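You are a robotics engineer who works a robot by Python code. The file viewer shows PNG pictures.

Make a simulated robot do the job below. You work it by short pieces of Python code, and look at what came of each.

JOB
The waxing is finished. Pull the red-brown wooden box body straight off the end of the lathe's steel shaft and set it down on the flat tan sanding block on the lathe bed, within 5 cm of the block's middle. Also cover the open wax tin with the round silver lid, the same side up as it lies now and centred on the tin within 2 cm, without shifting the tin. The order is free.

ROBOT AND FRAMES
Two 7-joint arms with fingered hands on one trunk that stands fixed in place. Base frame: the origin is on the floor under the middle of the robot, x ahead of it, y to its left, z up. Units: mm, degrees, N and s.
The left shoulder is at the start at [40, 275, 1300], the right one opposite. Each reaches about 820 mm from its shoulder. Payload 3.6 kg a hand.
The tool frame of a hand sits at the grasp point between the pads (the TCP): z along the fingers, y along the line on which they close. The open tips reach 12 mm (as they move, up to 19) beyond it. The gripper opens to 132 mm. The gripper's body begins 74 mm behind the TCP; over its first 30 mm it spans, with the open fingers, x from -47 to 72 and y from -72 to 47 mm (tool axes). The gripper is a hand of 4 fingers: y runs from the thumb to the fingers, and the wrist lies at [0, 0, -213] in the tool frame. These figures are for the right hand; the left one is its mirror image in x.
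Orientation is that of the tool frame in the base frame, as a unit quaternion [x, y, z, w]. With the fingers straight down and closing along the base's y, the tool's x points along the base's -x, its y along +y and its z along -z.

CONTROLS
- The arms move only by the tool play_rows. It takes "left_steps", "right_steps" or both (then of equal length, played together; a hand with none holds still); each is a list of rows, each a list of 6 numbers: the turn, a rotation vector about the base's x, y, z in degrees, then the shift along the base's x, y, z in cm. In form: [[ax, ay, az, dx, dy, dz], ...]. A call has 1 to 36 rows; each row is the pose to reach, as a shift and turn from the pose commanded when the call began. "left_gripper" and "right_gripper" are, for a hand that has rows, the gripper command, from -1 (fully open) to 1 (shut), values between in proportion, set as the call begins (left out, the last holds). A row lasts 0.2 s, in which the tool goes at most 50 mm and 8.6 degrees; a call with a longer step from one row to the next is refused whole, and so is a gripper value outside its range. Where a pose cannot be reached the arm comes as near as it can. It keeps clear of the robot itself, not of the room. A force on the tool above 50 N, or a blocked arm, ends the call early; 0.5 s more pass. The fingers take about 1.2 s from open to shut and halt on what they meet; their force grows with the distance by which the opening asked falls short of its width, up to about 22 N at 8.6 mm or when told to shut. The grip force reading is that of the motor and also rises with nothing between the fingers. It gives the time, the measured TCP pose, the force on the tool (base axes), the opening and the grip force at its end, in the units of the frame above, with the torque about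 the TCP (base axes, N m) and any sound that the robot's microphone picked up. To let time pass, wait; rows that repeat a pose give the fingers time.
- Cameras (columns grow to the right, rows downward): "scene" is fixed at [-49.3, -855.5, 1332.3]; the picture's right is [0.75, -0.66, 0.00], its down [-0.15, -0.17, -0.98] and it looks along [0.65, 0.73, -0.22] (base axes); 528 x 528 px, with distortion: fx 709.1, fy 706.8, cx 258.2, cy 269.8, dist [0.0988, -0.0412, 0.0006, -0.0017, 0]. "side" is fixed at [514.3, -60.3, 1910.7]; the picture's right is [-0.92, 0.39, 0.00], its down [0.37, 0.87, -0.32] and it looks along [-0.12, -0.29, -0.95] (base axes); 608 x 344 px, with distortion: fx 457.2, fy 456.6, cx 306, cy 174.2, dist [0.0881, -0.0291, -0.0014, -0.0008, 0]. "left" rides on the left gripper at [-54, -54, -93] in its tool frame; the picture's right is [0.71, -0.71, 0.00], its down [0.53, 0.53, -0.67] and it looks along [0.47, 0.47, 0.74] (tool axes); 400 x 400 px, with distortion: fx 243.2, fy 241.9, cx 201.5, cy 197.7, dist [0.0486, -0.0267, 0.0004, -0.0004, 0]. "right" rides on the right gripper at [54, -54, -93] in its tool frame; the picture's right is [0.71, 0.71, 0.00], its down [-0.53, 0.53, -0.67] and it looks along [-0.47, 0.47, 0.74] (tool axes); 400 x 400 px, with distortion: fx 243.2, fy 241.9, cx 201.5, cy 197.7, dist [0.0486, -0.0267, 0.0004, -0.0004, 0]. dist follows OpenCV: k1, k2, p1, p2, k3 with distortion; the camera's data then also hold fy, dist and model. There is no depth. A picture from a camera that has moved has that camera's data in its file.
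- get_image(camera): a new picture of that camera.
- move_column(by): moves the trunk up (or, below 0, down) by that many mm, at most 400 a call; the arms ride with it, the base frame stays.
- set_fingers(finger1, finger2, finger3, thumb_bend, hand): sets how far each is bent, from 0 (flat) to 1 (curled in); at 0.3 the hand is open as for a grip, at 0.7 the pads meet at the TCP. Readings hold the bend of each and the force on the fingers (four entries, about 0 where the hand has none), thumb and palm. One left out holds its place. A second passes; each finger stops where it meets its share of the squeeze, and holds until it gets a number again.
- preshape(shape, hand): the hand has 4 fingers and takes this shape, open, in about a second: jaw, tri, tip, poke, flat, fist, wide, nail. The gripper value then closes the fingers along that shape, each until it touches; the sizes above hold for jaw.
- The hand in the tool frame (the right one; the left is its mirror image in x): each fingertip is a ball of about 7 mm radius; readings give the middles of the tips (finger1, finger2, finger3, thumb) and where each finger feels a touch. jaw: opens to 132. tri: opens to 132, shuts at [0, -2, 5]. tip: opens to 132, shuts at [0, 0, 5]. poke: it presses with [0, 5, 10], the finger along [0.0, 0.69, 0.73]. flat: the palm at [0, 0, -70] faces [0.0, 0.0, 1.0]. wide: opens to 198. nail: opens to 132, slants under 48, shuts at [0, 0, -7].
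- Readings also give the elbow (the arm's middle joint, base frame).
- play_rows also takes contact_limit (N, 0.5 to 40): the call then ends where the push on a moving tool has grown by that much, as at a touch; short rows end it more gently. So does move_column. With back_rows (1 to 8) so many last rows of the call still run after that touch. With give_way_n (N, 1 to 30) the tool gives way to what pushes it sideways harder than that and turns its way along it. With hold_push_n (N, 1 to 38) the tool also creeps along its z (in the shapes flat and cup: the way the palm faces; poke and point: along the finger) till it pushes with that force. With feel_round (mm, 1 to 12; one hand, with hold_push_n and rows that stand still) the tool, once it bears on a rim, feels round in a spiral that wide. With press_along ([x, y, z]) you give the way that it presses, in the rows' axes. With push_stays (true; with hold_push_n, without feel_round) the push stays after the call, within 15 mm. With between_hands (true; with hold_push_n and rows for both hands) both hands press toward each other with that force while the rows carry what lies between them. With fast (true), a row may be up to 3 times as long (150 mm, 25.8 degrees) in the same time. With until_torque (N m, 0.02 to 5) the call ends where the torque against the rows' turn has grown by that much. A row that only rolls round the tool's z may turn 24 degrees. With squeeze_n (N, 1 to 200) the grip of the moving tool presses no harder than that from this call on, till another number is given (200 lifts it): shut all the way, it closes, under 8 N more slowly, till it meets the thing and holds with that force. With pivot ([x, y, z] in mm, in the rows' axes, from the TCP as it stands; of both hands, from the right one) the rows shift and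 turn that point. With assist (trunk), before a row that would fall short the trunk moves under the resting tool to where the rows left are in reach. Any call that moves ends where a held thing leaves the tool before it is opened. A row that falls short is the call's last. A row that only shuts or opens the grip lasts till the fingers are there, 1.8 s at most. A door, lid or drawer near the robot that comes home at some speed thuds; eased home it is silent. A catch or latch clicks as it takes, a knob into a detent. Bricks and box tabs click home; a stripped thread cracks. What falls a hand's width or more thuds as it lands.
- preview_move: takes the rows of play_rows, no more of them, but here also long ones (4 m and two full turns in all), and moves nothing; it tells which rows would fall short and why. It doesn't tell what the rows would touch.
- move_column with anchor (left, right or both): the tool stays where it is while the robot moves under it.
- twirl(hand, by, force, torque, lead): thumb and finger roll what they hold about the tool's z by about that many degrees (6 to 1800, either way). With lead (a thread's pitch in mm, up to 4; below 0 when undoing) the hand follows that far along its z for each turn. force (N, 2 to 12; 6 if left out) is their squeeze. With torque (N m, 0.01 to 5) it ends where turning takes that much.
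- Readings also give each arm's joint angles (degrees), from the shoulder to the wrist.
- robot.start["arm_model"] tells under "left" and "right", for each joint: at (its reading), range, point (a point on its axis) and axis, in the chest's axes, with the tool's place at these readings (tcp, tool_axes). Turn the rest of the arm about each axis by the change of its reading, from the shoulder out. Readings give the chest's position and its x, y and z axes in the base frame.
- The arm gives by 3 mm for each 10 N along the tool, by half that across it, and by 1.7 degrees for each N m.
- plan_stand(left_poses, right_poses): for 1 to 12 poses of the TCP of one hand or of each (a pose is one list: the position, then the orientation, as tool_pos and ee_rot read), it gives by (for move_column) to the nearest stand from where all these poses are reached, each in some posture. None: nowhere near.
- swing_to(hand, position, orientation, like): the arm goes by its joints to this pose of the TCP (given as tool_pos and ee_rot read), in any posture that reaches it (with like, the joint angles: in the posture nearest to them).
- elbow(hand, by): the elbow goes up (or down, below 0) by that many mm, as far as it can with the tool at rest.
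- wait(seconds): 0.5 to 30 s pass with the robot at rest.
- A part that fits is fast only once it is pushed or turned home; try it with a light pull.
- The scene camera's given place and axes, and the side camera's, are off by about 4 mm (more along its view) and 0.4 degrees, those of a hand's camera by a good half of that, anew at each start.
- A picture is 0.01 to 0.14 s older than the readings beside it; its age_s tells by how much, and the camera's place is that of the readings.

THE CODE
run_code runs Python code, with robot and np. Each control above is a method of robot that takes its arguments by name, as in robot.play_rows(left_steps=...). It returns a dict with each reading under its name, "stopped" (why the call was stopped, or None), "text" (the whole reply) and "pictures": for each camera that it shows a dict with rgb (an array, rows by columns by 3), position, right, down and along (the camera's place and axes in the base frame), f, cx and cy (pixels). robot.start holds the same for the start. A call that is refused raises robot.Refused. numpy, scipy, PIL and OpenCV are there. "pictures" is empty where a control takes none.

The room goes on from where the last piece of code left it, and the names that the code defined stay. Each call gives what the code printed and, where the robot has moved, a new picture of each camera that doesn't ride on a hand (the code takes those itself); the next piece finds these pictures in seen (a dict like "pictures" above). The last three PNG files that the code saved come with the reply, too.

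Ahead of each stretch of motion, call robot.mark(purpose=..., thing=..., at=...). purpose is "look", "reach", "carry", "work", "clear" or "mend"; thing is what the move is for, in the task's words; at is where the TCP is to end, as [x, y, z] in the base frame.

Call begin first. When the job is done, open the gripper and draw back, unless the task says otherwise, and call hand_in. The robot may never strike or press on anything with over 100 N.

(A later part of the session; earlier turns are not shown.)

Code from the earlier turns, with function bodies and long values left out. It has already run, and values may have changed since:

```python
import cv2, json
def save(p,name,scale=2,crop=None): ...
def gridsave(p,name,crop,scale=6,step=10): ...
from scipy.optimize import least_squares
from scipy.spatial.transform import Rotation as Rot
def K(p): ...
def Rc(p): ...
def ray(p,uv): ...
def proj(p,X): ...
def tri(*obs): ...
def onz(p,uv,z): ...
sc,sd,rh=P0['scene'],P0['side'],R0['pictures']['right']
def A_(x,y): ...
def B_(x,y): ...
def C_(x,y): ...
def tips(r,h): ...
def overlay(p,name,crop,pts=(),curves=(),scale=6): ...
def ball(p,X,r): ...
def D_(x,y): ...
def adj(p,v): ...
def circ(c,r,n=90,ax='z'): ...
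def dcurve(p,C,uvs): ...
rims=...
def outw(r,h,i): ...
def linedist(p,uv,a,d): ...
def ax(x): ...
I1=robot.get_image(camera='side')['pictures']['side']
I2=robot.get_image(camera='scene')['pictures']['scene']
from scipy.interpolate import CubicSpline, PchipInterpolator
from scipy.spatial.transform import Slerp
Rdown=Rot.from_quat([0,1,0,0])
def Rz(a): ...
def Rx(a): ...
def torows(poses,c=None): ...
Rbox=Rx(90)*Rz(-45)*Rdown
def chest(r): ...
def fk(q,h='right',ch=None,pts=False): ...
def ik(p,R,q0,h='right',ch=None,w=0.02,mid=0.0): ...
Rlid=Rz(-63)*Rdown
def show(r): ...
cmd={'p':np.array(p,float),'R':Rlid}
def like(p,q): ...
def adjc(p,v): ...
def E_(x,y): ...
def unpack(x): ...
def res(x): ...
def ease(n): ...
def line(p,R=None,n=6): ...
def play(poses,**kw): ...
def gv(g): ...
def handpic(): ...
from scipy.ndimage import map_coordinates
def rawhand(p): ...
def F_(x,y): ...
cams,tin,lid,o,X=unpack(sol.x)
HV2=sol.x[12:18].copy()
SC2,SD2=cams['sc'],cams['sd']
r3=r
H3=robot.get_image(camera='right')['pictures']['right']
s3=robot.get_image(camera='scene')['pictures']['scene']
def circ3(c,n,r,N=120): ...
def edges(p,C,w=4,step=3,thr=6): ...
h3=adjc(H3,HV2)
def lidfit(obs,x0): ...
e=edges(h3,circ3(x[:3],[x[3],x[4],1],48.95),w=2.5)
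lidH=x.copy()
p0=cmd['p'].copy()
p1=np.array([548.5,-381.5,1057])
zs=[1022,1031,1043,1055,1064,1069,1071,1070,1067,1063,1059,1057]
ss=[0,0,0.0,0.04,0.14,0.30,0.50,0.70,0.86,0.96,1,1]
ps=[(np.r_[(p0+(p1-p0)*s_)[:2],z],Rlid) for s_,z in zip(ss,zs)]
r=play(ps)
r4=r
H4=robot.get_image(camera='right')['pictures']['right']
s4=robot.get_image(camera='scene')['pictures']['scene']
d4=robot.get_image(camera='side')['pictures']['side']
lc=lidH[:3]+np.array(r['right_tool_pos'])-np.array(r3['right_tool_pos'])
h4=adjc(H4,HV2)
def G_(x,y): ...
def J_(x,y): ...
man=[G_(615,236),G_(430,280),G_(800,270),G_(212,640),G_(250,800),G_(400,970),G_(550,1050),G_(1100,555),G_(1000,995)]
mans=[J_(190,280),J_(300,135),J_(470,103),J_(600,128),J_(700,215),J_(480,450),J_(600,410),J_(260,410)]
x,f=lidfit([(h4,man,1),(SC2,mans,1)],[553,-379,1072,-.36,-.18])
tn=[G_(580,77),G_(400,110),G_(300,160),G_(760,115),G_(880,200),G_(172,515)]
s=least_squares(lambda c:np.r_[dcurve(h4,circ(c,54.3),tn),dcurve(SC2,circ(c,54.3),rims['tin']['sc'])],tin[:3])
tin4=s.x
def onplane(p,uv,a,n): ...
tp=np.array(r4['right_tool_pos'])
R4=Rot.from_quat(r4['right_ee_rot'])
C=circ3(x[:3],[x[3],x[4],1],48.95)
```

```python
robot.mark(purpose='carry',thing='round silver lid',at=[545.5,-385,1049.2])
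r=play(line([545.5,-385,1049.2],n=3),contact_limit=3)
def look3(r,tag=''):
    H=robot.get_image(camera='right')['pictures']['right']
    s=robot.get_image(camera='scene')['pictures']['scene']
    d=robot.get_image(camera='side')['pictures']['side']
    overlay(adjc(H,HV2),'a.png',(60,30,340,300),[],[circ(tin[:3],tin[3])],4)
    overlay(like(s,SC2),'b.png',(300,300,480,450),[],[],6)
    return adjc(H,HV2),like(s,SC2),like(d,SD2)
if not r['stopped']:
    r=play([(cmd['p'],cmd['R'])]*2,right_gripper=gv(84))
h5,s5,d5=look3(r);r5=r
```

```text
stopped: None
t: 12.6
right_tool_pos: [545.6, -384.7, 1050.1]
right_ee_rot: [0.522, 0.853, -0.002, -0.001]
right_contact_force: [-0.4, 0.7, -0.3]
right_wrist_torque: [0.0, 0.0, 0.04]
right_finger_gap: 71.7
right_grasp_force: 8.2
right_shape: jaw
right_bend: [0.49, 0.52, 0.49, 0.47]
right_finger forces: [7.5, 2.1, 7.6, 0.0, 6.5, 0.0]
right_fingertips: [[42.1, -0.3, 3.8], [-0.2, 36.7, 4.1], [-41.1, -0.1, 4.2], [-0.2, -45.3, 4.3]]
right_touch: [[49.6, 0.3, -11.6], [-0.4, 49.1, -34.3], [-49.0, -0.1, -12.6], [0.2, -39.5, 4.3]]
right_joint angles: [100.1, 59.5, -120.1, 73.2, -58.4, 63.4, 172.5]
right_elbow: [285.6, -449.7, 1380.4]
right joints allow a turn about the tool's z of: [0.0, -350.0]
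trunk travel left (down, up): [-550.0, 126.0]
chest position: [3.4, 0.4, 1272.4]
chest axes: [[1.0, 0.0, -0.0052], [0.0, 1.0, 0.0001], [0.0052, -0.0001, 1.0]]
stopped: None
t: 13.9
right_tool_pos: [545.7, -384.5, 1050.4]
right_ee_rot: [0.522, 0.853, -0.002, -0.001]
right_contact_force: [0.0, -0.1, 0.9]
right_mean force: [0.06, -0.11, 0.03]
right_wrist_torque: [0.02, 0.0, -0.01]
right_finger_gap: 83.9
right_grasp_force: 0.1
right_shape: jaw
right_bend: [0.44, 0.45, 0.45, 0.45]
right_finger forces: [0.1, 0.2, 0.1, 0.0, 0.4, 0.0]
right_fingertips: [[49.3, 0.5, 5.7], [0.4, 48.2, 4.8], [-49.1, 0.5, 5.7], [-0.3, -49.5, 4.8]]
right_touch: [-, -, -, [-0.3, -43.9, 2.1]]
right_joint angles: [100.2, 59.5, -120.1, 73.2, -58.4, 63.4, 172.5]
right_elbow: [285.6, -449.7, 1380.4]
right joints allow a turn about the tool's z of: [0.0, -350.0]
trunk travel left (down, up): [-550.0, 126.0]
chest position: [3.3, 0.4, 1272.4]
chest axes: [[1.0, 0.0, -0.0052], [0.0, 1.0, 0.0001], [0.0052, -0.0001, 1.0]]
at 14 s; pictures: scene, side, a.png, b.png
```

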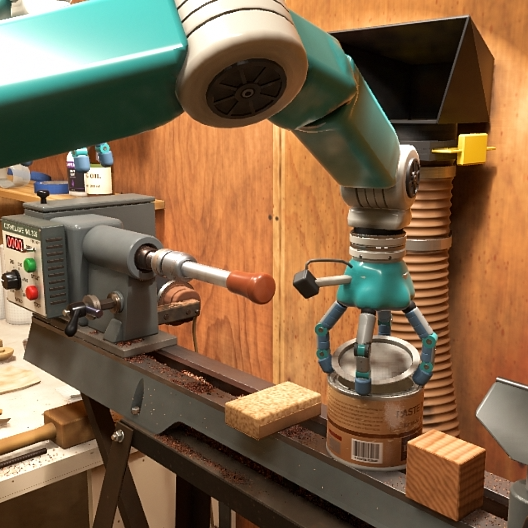

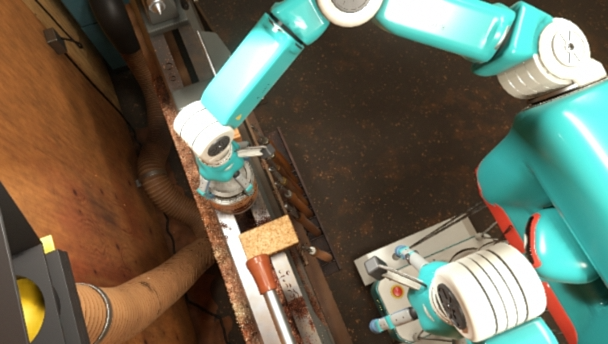

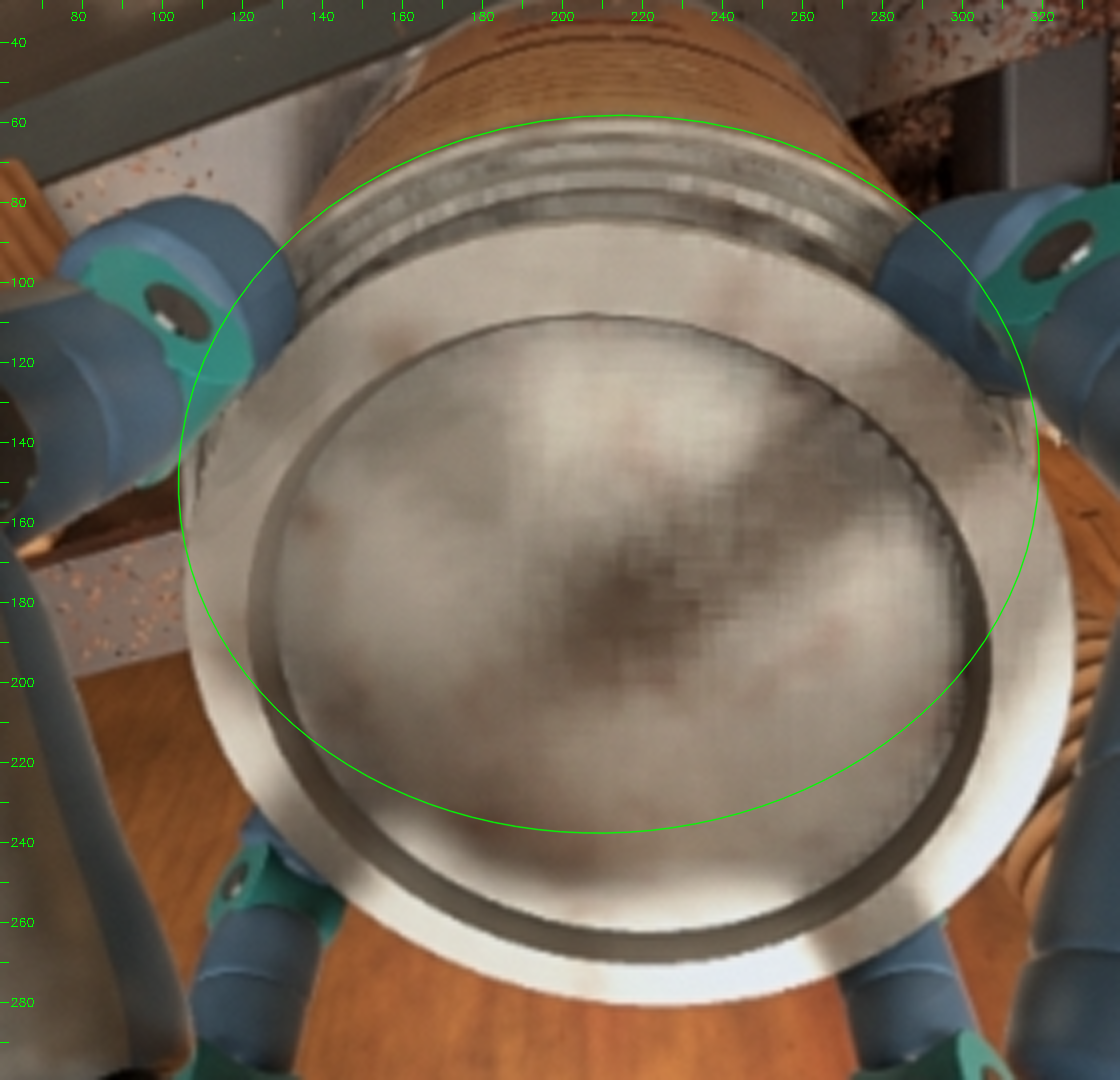

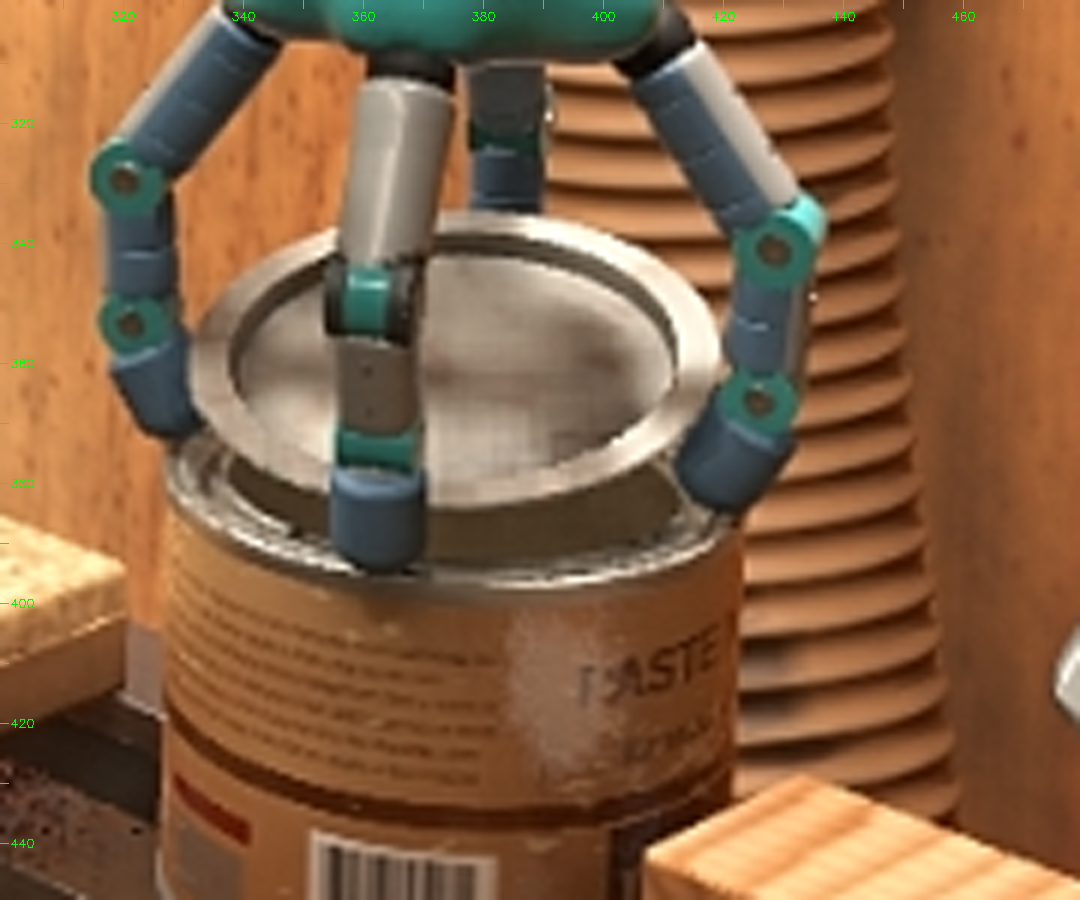

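```python
man=[G_(600,222),G_(400,265),G_(800,255),G_(184,600),G_(225,760),G_(400,925),G_(670,1006),G_(1075,650),G_(1000,860),G_(1035,450)]
mans=[J_(189,362),J_(280,253),J_(490,210),J_(620,235),J_(720,345),J_(480,505),J_(620,470),J_(260,462)]
x,f=lidfit([(h5,man,1),(s5,mans,1)],[550,-382,1062,-.25,-.12])
print('lid',x,np.degrees(np.arctan(np.hypot(x[3],x[4]))),f,'rel',x[:3]-np.array(r5['right_tool_pos']))
tn=[G_(620,119),G_(420,158),G_(340,205),G_(790,152),G_(890,212)]
s=least_squares(lambda c:np.r_[dcurve(h5,circ(c,54.3),tn),dcurve(SC2,circ(c,54.3),rims['tin']['sc'])],tin[:3]);print('tin',s.x,s.fun)
C=circ3(x[:3],[x[3],x[4],1],48.95);print('lowest flange point',C[C[:,2].argmin()],np.linalg.norm(C[C[:,2].argmin()][:2]-s.x[:2]))
tp=np.array(r5['right_tool_pos']);R4=Rot.from_quat(r5['right_ee_rot'])
for uv in (J_(725,513),J_(172,439)):
    q=onplane(SC2,uv,tp,R4.apply([0,1,0]));print(q,R4.inv().apply(q-tp))
```

```text
lid [ 548.41 -382.02 1060.63   -0.26   -0.08] 15.29140743791983 [-0.6  -0.09  0.64  0.25  0.81 -2.13  0.31 -1.05  0.83  1.56 -0.43 -0.48 -0.24 -0.04 -0.26  0.48  0.57 -0.37] rel [ 2.71  2.48 10.23]
tin [ 550.69 -382.31 1035.76] [ 0.55  0.28 -0.59  0.29 -1.05  0.37 -0.68  0.12 -0.23 -0.28 -0.05  0.   -0.51]
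lowest flange point [ 503.71 -397.22 1047.73] 49.29267402842118
[ 568.65 -429.54 1036.9 ] [-50.55   0.    13.52]
[ 521.52 -337.32 1036.92] [53.02  0.   13.46]
at 14 s; pictures: none, as the robot has not moved
```

```python
r=robot.set_fingers(finger1=0.385,finger2=0.385,finger3=0.385,hand='right');show(r)
h6,s6,d6=look3(r);r6=r
```

```text
stopped: None
t: 15.2
right_tool_pos: [545.7, -384.5, 1050.4]
right_ee_rot: [0.522, 0.853, -0.002, -0.001]
right_contact_force: [0.1, 0.8, -0.2]
right_mean force: [-0.13, -0.09, -0.11]
right_wrist_torque: [0.03, -0.02, 0.03]
right_finger_gap: 60.9
right_grasp_force: 0.9
right_shape: fingers
right_bend: [0.39, 0.38, 0.39, 0.43]
right_finger forces: [0.1, 0.1, 0.0, 0.0, 0.1, 0.0]
right_fingertips: [[59.3, -0.4, 5.9], [0.1, 59.5, 6.1], [-57.5, -0.6, 4.8], [0.0, -48.0, 5.4]]
right_joint angles: [100.2, 59.5, -120.1, 73.2, -58.3, 63.4, 172.5]
right_elbow: [285.6, -449.7, 1380.4]
trunk travel left (down, up): [-550.0, 126.0]
chest position: [3.3, 0.4, 1272.4]
chest axes: [[1.0, 0.0, -0.0052], [0.0, 1.0, 0.0], [0.0052, 0.0, 1.0]]
at 15 s; pictures: scene, side, a.png, b.png
```

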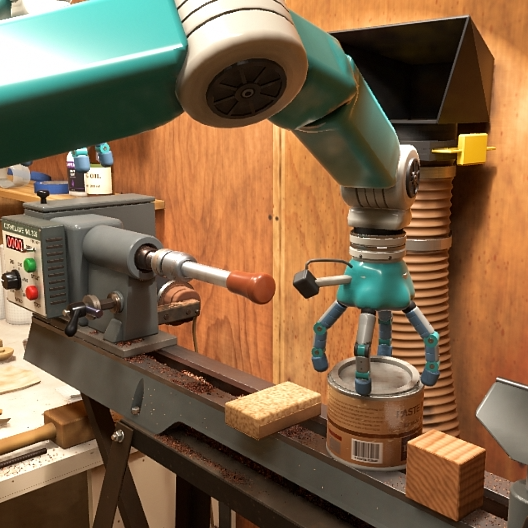

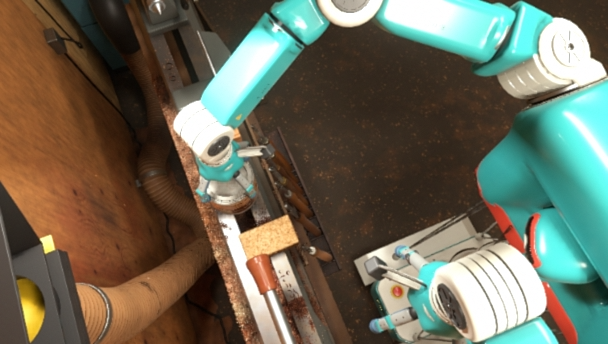

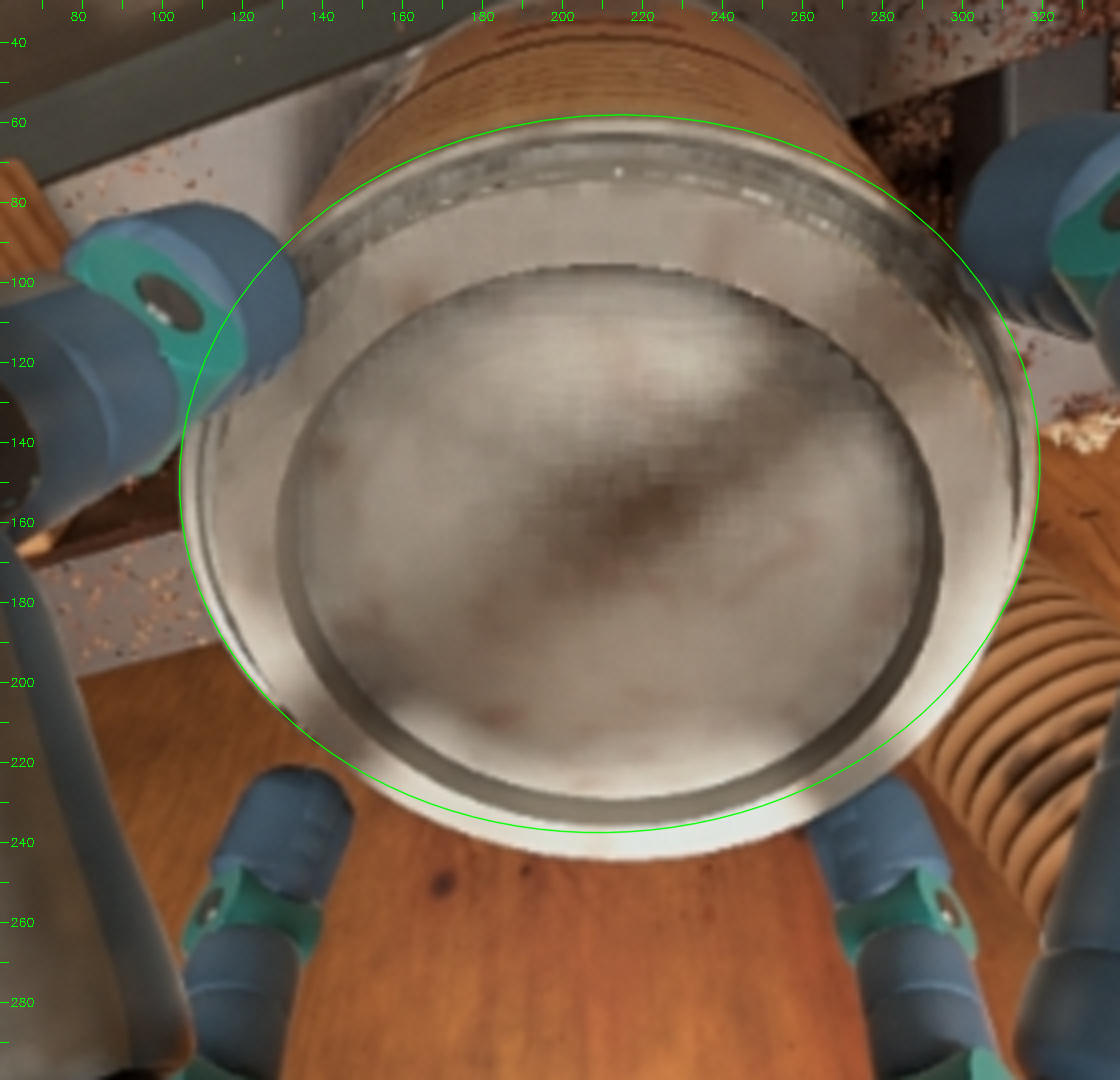

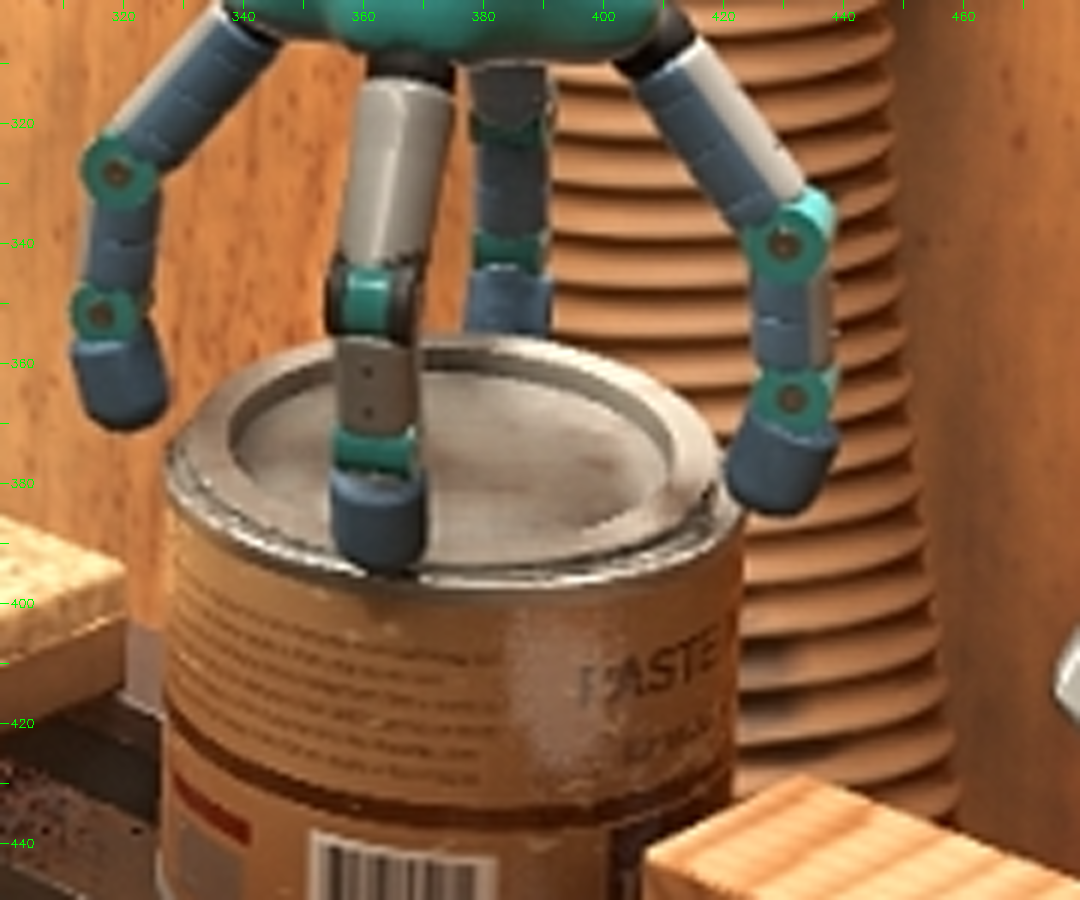

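```python
man=[G_(600,182),G_(430,217),G_(780,215),G_(213,520),G_(260,650),G_(400,790),G_(640,860),G_(880,780),G_(975,680),G_(975,370)]
mans=[J_(300,350),J_(490,334),J_(620,360),J_(720,455),J_(480,569),J_(620,548),J_(260,530),J_(186,450)]
x,f=lidfit([(h6,man,1),(s6,mans,1)],[552,-381,1040,-.06,-.03])
print('lid',x,np.degrees(np.arctan(np.hypot(x[3],x[4]))),f,'rel',x[:3]-np.array(r6['right_tool_pos']))
# inner rim of the flange, sharper
f2=lambda y:dcurve(h6,circ3(y[:3],[y[3],y[4],1],41.0),inn)
inn=[G_(605,264),G_(440,310),G_(330,410),G_(277,545),G_(330,700),G_(450,795),G_(610,826),G_(800,775),G_(900,680),G_(944,550),G_(890,390),G_(760,295)]
s=least_squares(lambda y:np.r_[f2(y),dcurve(h6,circ3(y[:3],[y[3],y[4],1],48.95),man),dcurve(s6,circ3(y[:3],[y[3],y[4],1],48.95),mans)],x,loss='soft_l1',f_scale=.5);print(s.x,s.fun)
x6=s.x
tn=[G_(620,119),G_(420,158),G_(340,205),G_(790,152),G_(890,212),G_(182,500),G_(225,645),G_(1037,470)]
s=least_squares(lambda c:np.r_[dcurve(h6,circ(c,54.3),tn),dcurve(SC2,circ(c,54.3),rims['tin']['sc'])],tin[:3]);print('tin',s.x,s.fun)
tin6=s.x
R6=Rot.from_quat(r6['right_ee_rot']);tp=np.array(r6['right_tool_pos'])
print('lid-tin in tool axes',R6.inv().apply(x6[:3]-tin6),'lid in tool',R6.inv().apply(x6[:3]-tp))
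C=circ3(x6[:3],[x6[3],x6[4],1],48.95);print(C[C[:,2].argmin()],C[C[:,2].argmax()])
overlay(h6,'a.png',(60,30,340,300),[],[C,circ3(x6[:3],[x6[3],x6[4],1],41),circ(tin6,54.3)],4)
overlay(s6,'b.png',(310,330,440,420),[],[C],8)
```

```text
lid [ 550.   -381.44 1041.62   -0.1    -0.05] 6.302767229426828 [-0.36  0.4  -0.75  2.89 -0.23 -1.19  0.7   0.02  0.25  0.36 -0.83 -0.49  0.17 -0.06 -0.08 -0.18  0.85  0.37] rel [ 4.3   3.06 -8.78]
[ 550.06 -381.39 1041.51   -0.11   -0.03] [ 0.41 -0.63 -0.71  2.7   2.94  2.27  0.28 -0.77 -1.06  0.1   0.75  0.16 -0.73  0.36 -1.25  2.56 -1.08 -2.4   0.02  0.37  0.98  0.38 -0.08 -0.32 -0.13 -0.08
  0.22  0.5   0.4   0.26]
tin [ 550.83 -382.11 1035.62] [ 0.51  0.65 -0.08 -0.03 -1.51 -0.63  0.01  0.46  0.32 -0.6   0.17 -0.17 -0.25 -0.09 -0.05 -0.52]
lid-tin in tool axes [ 0.99 -0.38 -5.89] lid in tool [0.79 5.34 8.86]
[ 503.86 -396.63 1036.14] [ 596.66 -367.38 1046.89]
at 15 s; pictures: a.png, b.png
```

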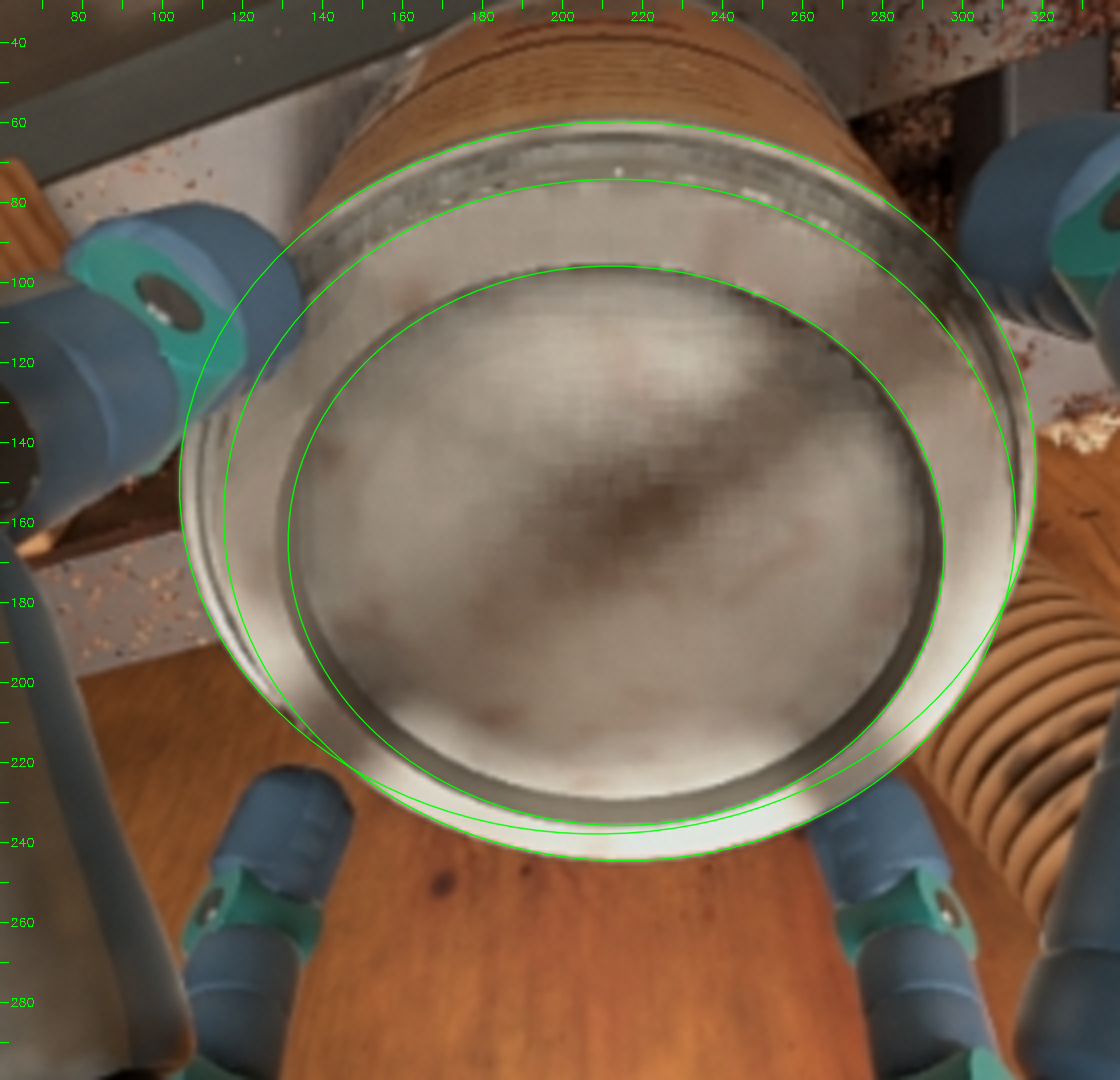

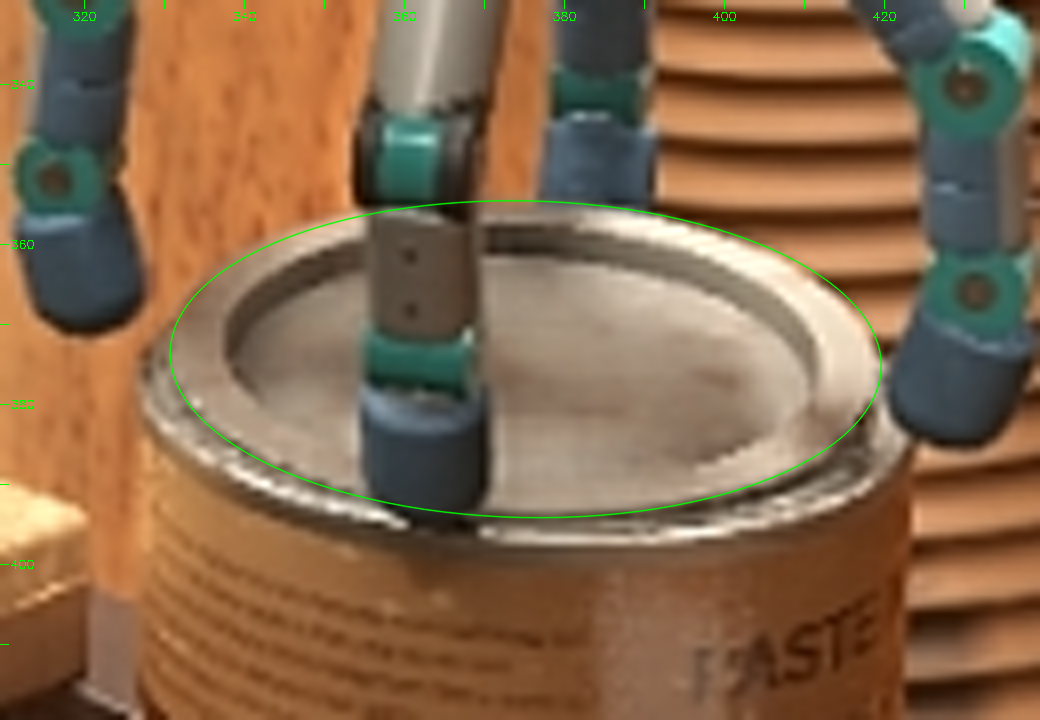

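```python
robot.mark(purpose='clear',thing='round silver lid',at=[545.5,-385,1050])
r=robot.set_fingers(finger1=0.34,finger2=0.34,finger3=0.34,hand='right');show(r)
h7,s7,d7=look3(r);r7=r
```

```text
stopped: None
t: 16.5
right_tool_pos: [545.7, -384.5, 1050.4]
right_ee_rot: [0.522, 0.853, -0.002, -0.001]
right_contact_force: [0.5, 0.0, 0.1]
right_mean force: [0.03, 0.11, -0.07]
right_wrist_torque: [0.0, 0.01, -0.02]
right_finger_gap: 65.6
right_grasp_force: 0.0
right_shape: fingers
right_bend: [0.35, 0.34, 0.37, 0.41]
right_finger forces: [0.0, 0.0, 0.0, 0.1, 0.0, 0.0]
right_fingertips: [[64.6, -0.2, 4.4], [-0.4, 65.4, 4.7], [-60.4, -0.6, 6.2], [0.0, -49.5, 5.4]]
right_joint angles: [100.2, 59.5, -120.1, 73.2, -58.4, 63.4, 172.5]
right_elbow: [285.6, -449.7, 1380.4]
trunk travel left (down, up): [-550.0, 126.0]
chest position: [3.3, 0.4, 1272.4]
chest axes: [[1.0, 0.0, -0.0052], [0.0, 1.0, 0.0], [0.0052, 0.0, 1.0]]
at 16 s; pictures: scene, side, a.png, b.png
```

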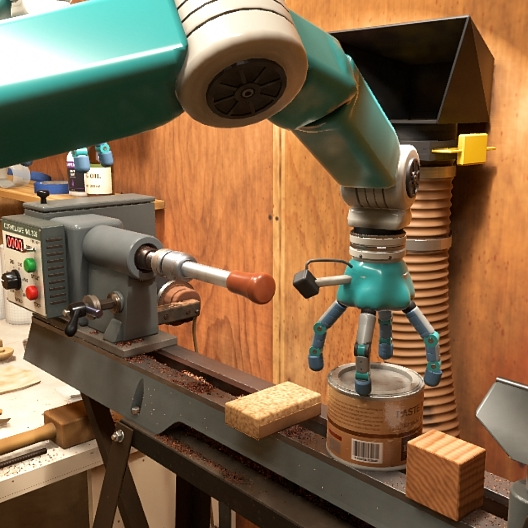

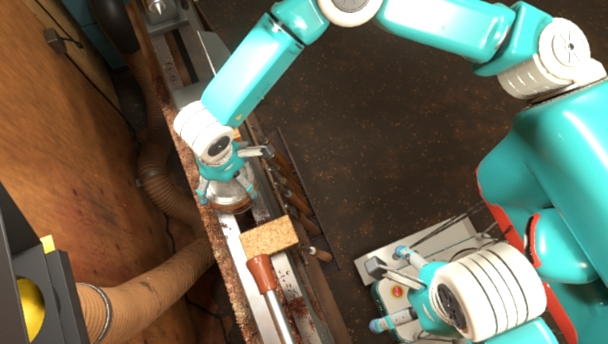

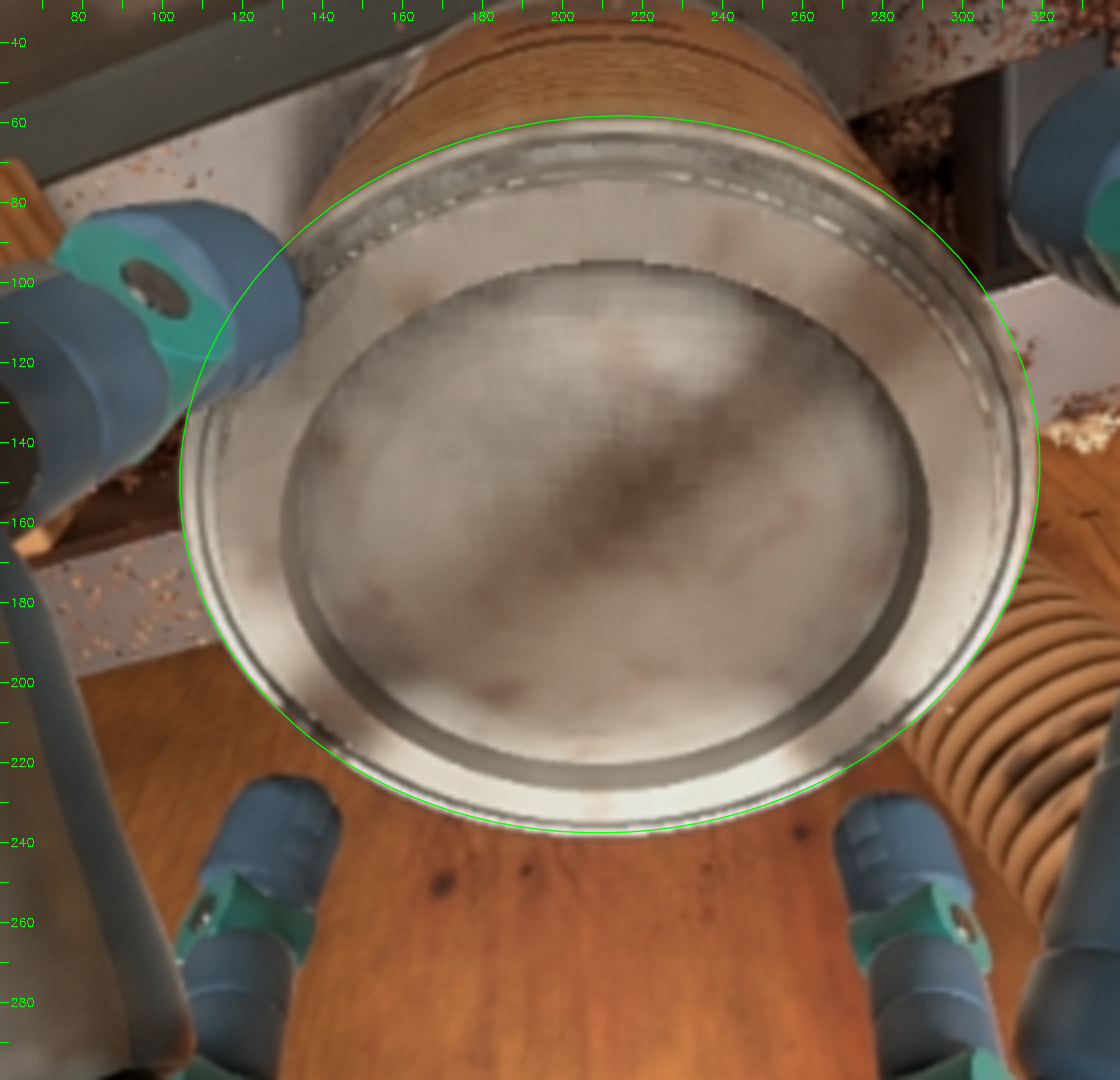

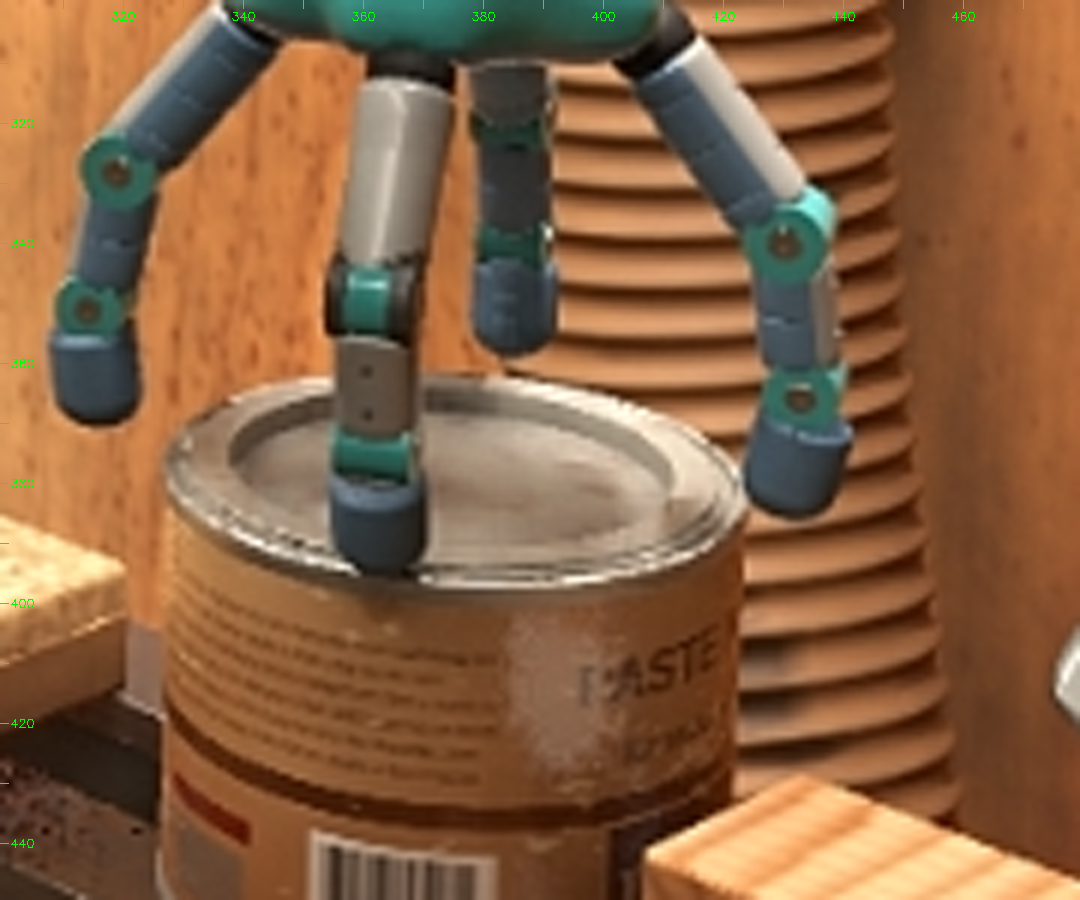

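```python
RH2=adjc(rh,HV2)
def M_(x,y): return (230+x/10-.5,240+y/10-.5)
def N_(x,y): return (170+x/10-.5,245+y/10-.5)
shaft=[(SC2,N_(300,188)),(SC2,N_(580,257)),(SC2,N_(300,357)),(SC2,N_(540,420)),
       (SD2,M_(337,570)),(SD2,M_(462,520)),(SD2,M_(520,1020)),(SD2,M_(655,1000)),
       (RH2,D_(755,833)),(RH2,D_(738,887)),(RH2,D_(915,918)),(RH2,D_(885,970))]
s=least_squares(lambda x:np.r_[[linedist(p,u,*ax(x))[0]-x[4] for p,u in shaft],x[3]*500,x[2]*200],[550,1104,0,0,11])
print(s.x,s.x[2:4]*57.3,s.fun)
a_,d_=ax(s.x)
prof=[(-198.5,15),(-196,18.5),(-191,20),(-184,19.5),(-174,17.2),(-160,15.3),(-138,14.5)]
cur=[circ([s.x[0],y,s.x[1]],rr,ax='y') for y,rr in prof]
overlay(like(I2,SC2),'a.png',(200,250,290,315),[],[cur[0],cur[2],cur[-1]],10)
overlay(like(I1,SD2),'b.png',(230,240,310,320),[],[cur[0],cur[2],cur[-1]],10)
overlay(RH2,'c.png',(140,220,210,290),[],[cur[0],cur[2],cur[-1]],10)
```

```text
[ 550.04 1106.68   -0.      0.     11.23] [-0.1   0.01] [-0.87 -0.69  1.96  1.41  0.19 -0.28 -1.88  0.84 -2.29  0.2  -1.14  2.56  0.09 -0.36]
at 16 s; pictures: a.png, b.png, c.png
```

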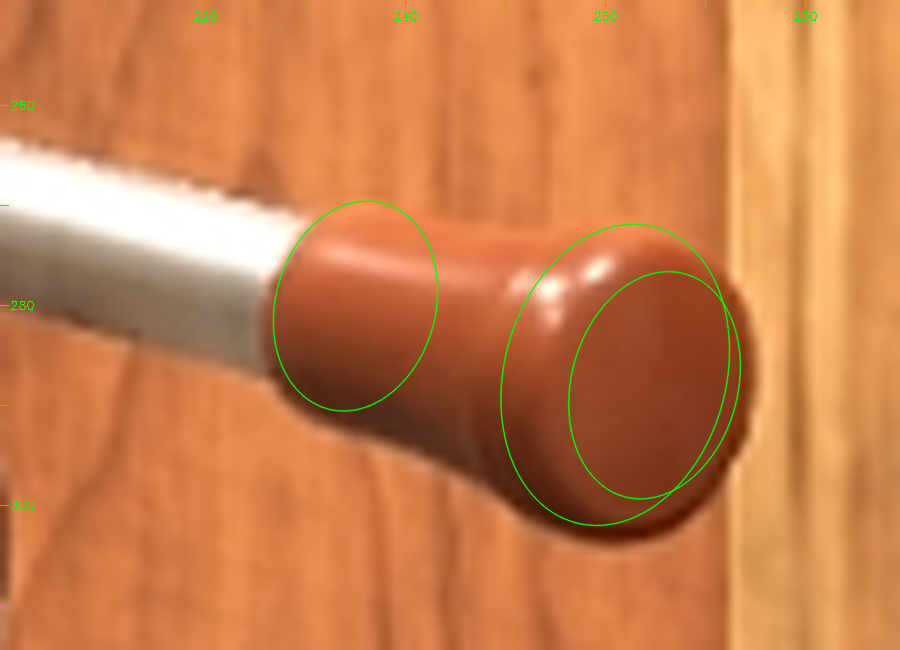

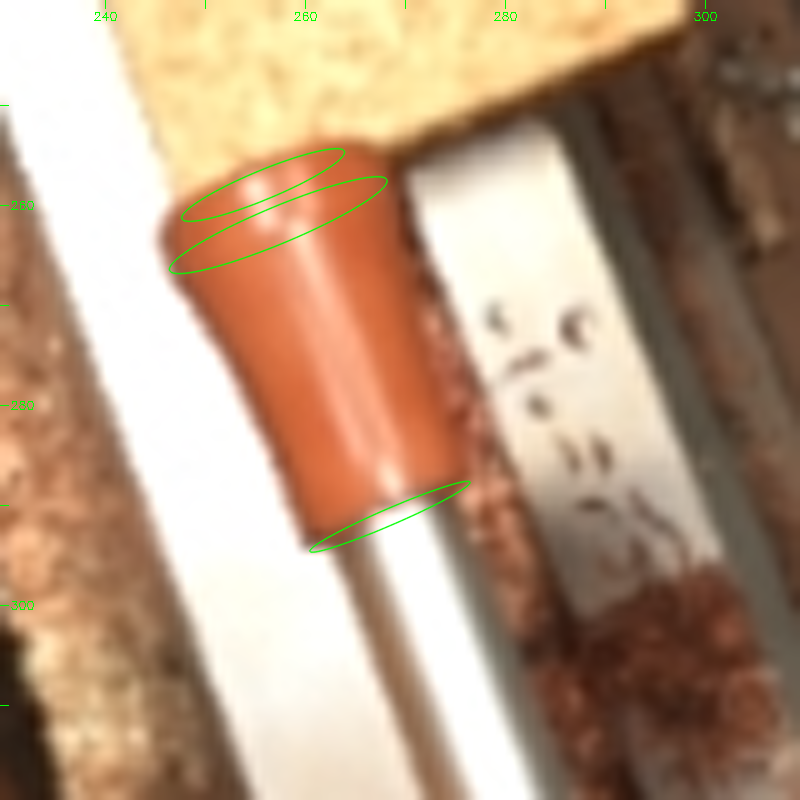

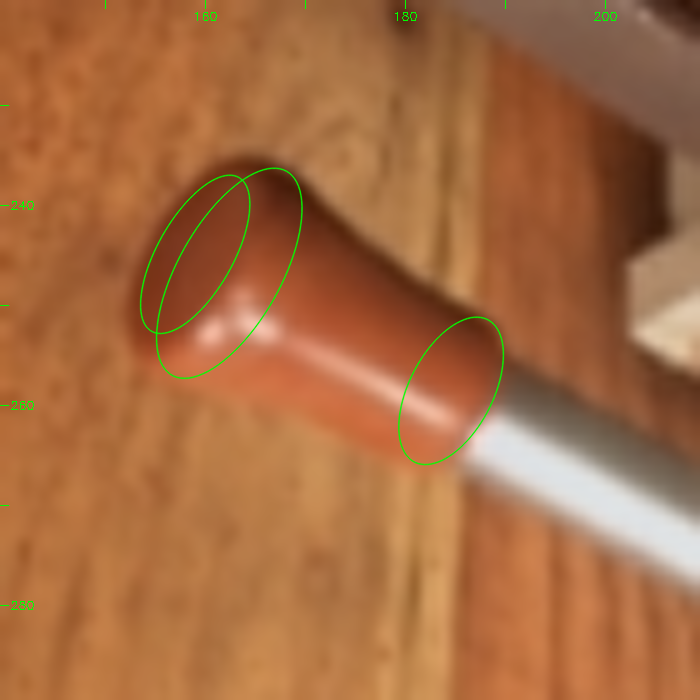

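```python
def handspheres(rt):
    L=[]
    for dx,dy in [(1,0),(0,1),(-1,0),(0,-1)]:
        for rr,z,rad in [(rt+2,3,10),(max(rt,45)+3,-14,10),(62,-38,10),(48,-58,11),(35,-78,14)]:
            L.append([dx*rr,dy*rr,z,rad])
    for z in (-100,-130,-160,-190): L.append([0,0,z,42])
    L.append([0,0,-213,55]);L.append([60,-60,-100,20])
    return np.array(L,float)
def dcyl(P,c,r,z0,z1):
    a=np.maximum(np.linalg.norm(P[:,:2]-c,axis=1)-r,0);b=np.maximum(np.maximum(P[:,2]-z1,z0-P[:,2]),0);return np.hypot(a,b)
def dbox(P,lo,hi): return np.linalg.norm(np.maximum(np.maximum(P-hi,np.array(lo)-P),0),axis=1)
def clear(p,R,rt):
    Hs=handspheres(rt);P=p+R.apply(Hs[:,:3]);r=Hs[:,3]
    Q=P[:,[0,2,1]]
    return dict(tin=(dcyl(P,[550.5,-382],55,950,1037)-r).min(),block=(dbox(P,[463,-280,950],[575,-216,979])-r).min(),
      box=(dcyl(Q,[550,1105],21,-201,-138)-r).min(),shaft=(dcyl(Q,[550,1105],12,-180,0)-r).min(),rest=(dbox(P,[455,-720,950],[500,-557,1105])-r).min())
n=18
p0=cmd['p'].copy();p1=np.array([550,-236,1105.3]);sl=Slerp([0,1],Rot.concatenate([cmd['R'],Rbox]))
t=np.arange(1,n+1)/n
def trap(t,a=0.25):
    t=np.clip(t,0,1);v=1/(1-a)
    return np.where(t<a,v*t*t/(2*a),np.where(t>1-a,1-v*(1-t)**2/(2*a),v*(t-a/2)))
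sr=trap((t-0.06)/0.94);sy=trap((t-0.06)/0.94,0.3)
zz=PchipInterpolator([0,.06,.17,.35,.55,.85,1],[p0[2],1057,1080,1106,1114,1107,1105.3])(t)
ps=[(np.r_[(p0+(p1-p0)*a)[:2],z],sl(b)) for a,b,z in zip(sy,sr,zz)]
q=np.array(r7['right_joint angles'])
for p,R in ps:
    q,e=ik(p,R,q,mid=0.3)
    print(p.round(),{k:int(v) for k,v in clear(p,R,62).items()},q.round())
print(robot.preview_move(right_steps=torows(ps+[([550,-177,1105.3],Rbox),([550,-250,1105.3],Rbox),([519,-248,1060],Rz(-20)*Rdown),([519,-248,1018],Rz(-20)*Rdown)]))['text'])
```

```text
[ 546. -385. 1056.] {'tin': 6, 'block': 78, 'box': 119, 'shaft': 141, 'rest': 126} [ 101.   59. -122.   73.  -57.   63.  172.]
[ 546. -384. 1067.] {'tin': 18, 'block': 87, 'box': 116, 'shaft': 139, 'rest': 127} [ 102.   60. -121.   73.  -56.   64.  171.]
[ 546. -380. 1079.] {'tin': 26, 'block': 99, 'box': 113, 'shaft': 135, 'rest': 130} [ 103.   61. -120.   73.  -55.   65.  170.]
[ 546. -374. 1089.] {'tin': 32, 'block': 109, 'box': 108, 'shaft': 130, 'rest': 135} [ 102.   63. -118.   73.  -52.   65.  167.]
[ 546. -366. 1098.] {'tin': 36, 'block': 121, 'box': 100, 'shaft': 122, 'rest': 141} [ 101.   65. -115.   73.  -48.   65.  163.]
[ 546. -355. 1105.] {'tin': 37, 'block': 131, 'box': 92, 'shaft': 114, 'rest': 149} [  99.   67. -112.   73.  -43.   65.  159.]
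[ 547. -342. 1108.] {'tin': 35, 'block': 131, 'box': 83, 'shaft': 106, 'rest': 155} [  96.   68. -108.   72.  -38.   64.  154.]
[ 547. -330. 1111.] {'tin': 33, 'block': 121, 'box': 76, 'shaft': 99, 'rest': 153} [  92.   69. -104.   71.  -32.   64.  149.]
[ 548. -317. 1113.] {'tin': 31, 'block': 111, 'box': 70, 'shaft': 93, 'rest': 143} [  88.   69. -101.   70.  -26.   64.  144.]
[ 548. -305. 1114.] {'tin': 28, 'block': 101, 'box': 65, 'shaft': 88, 'rest': 125} [ 84.  68. -97.  69. -21.  65. 139.]
[ 548. -292. 1113.] {'tin': 28, 'block': 91, 'box': 61, 'shaft': 83, 'rest': 106} [ 80.  67. -93.  67. -15.  66. 133.]
[ 549. -280. 1112.] {'tin': 33, 'block': 82, 'box': 56, 'shaft': 79, 'rest': 87} [ 75.  66. -90.  65. -10.  68. 128.]
[ 549. -267. 1110.] {'tin': 36, 'block': 77, 'box': 52, 'shaft': 74, 'rest': 71} [ 71.  63. -86.  63.  -5.  70. 124.]
[ 549. -256. 1109.] {'tin': 38, 'block': 75, 'box': 49, 'shaft': 70, 'rest': 60} [ 68.  60. -83.  59.  -1.  73. 119.]
[ 550. -247. 1107.] {'tin': 38, 'block': 73, 'box': 47, 'shaft': 68, 'rest': 57} [ 65.  57. -81.  56.   3.  76. 116.]
[ 550. -241. 1106.] {'tin': 28, 'block': 72, 'box': 45, 'shaft': 66, 'rest': 59} [ 63.  54. -79.  53.   5.  79. 114.]
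[ 550. -237. 1106.] {'tin': 18, 'block': 71, 'box': 44, 'shaft': 64, 'rest': 62} [ 62.  53. -78.  51.   6.  80. 113.]
[ 550. -236. 1105.] {'tin': 14, 'block': 70, 'box': 43, 'shaft': 64, 'rest': 64} [ 62.  52. -78.  51.   6.  81. 113.]
every row is in reach
right fingertips at the last pose, as now bent (base frame): [[459.0, -226.0, 1013.0], [542.0, -186.0, 1013.0], [576.0, -269.0, 1013.0], [502.0, -294.0, 1013.0]]
at 16 s; pictures: scene, side
```

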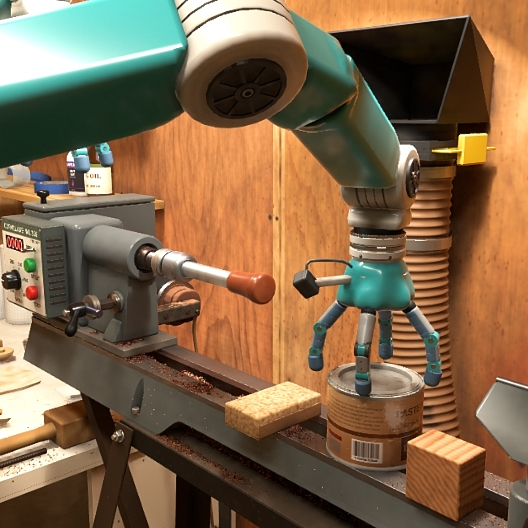

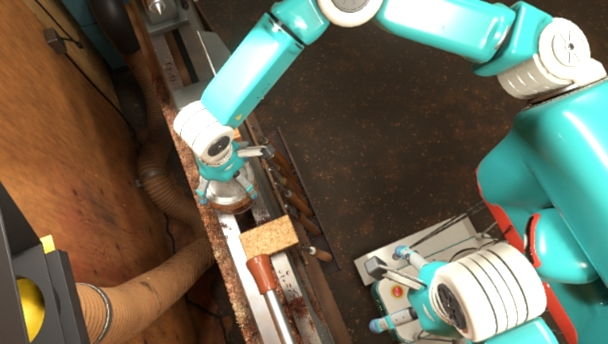

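```python
p1=np.array([550,-225,1105.3])
ps=[(np.r_[(p0+(p1-p0)*a)[:2],z],sl(b)) for a,b,z in zip(sy,sr,zz)]
robot.mark(purpose='reach',thing='red-brown wooden box body',at=[550,-177,1105.3])
r=play(ps,right_gripper=gv(112));r8=r
H8=adjc(robot.get_image(camera='right')['pictures']['right'],HV2)
s8=like(robot.get_image(camera='scene')['pictures']['scene'],SC2)
d8=like(robot.get_image(camera='side')['pictures']['side'],SD2)
prof=[(-200.5,16),(-193,20.5),(-138,14.7),(-60,11.2)]
cur=[circ([550,y,1105.3],rr,ax='y') for y,rr in prof]
overlay(H8,'a.png',(100,60,300,260),[],cur,5)
overlay(s8,'b.png',(200,200,528,420),[tips(r,'right')],cur[:3],3)
```

```text
stopped: None
t: 20.5
right_tool_pos: [549.9, -225.0, 1105.9]
right_ee_rot: [0.272, 0.653, 0.652, -0.271]
right_contact_force: [-0.6, 0.1, 0.3]
right_wrist_torque: [-0.01, -0.06, -0.02]
right_finger_gap: 110.4
right_grasp_force: 0.0
right_shape: jaw
right_bend: [0.36, 0.36, 0.36, 0.37]
right_finger forces: [0.0, 0.1, 0.0, 0.0, 0.0, 0.1]
right_fingertips: [[63.1, 0.5, 4.5], [0.0, 63.0, 5.6], [-62.9, -0.3, 5.1], [0.4, -61.3, 5.3]]
right_joint angles: [60.8, 52.1, -74.8, 53.1, 3.8, 78.7, 114.3]
right_elbow: [278.3, -467.1, 1206.7]
right joints allow a turn about the tool's z of: [70.0, -310.0]
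trunk travel left (down, up): [-550.0, 126.0]
chest position: [3.2, 0.4, 1272.4]
chest axes: [[1.0, 0.0, -0.0051], [0.0, 1.0, 0.0001], [0.0051, -0.0001, 1.0]]
at 20 s; pictures: scene, side, a.png, b.png
```

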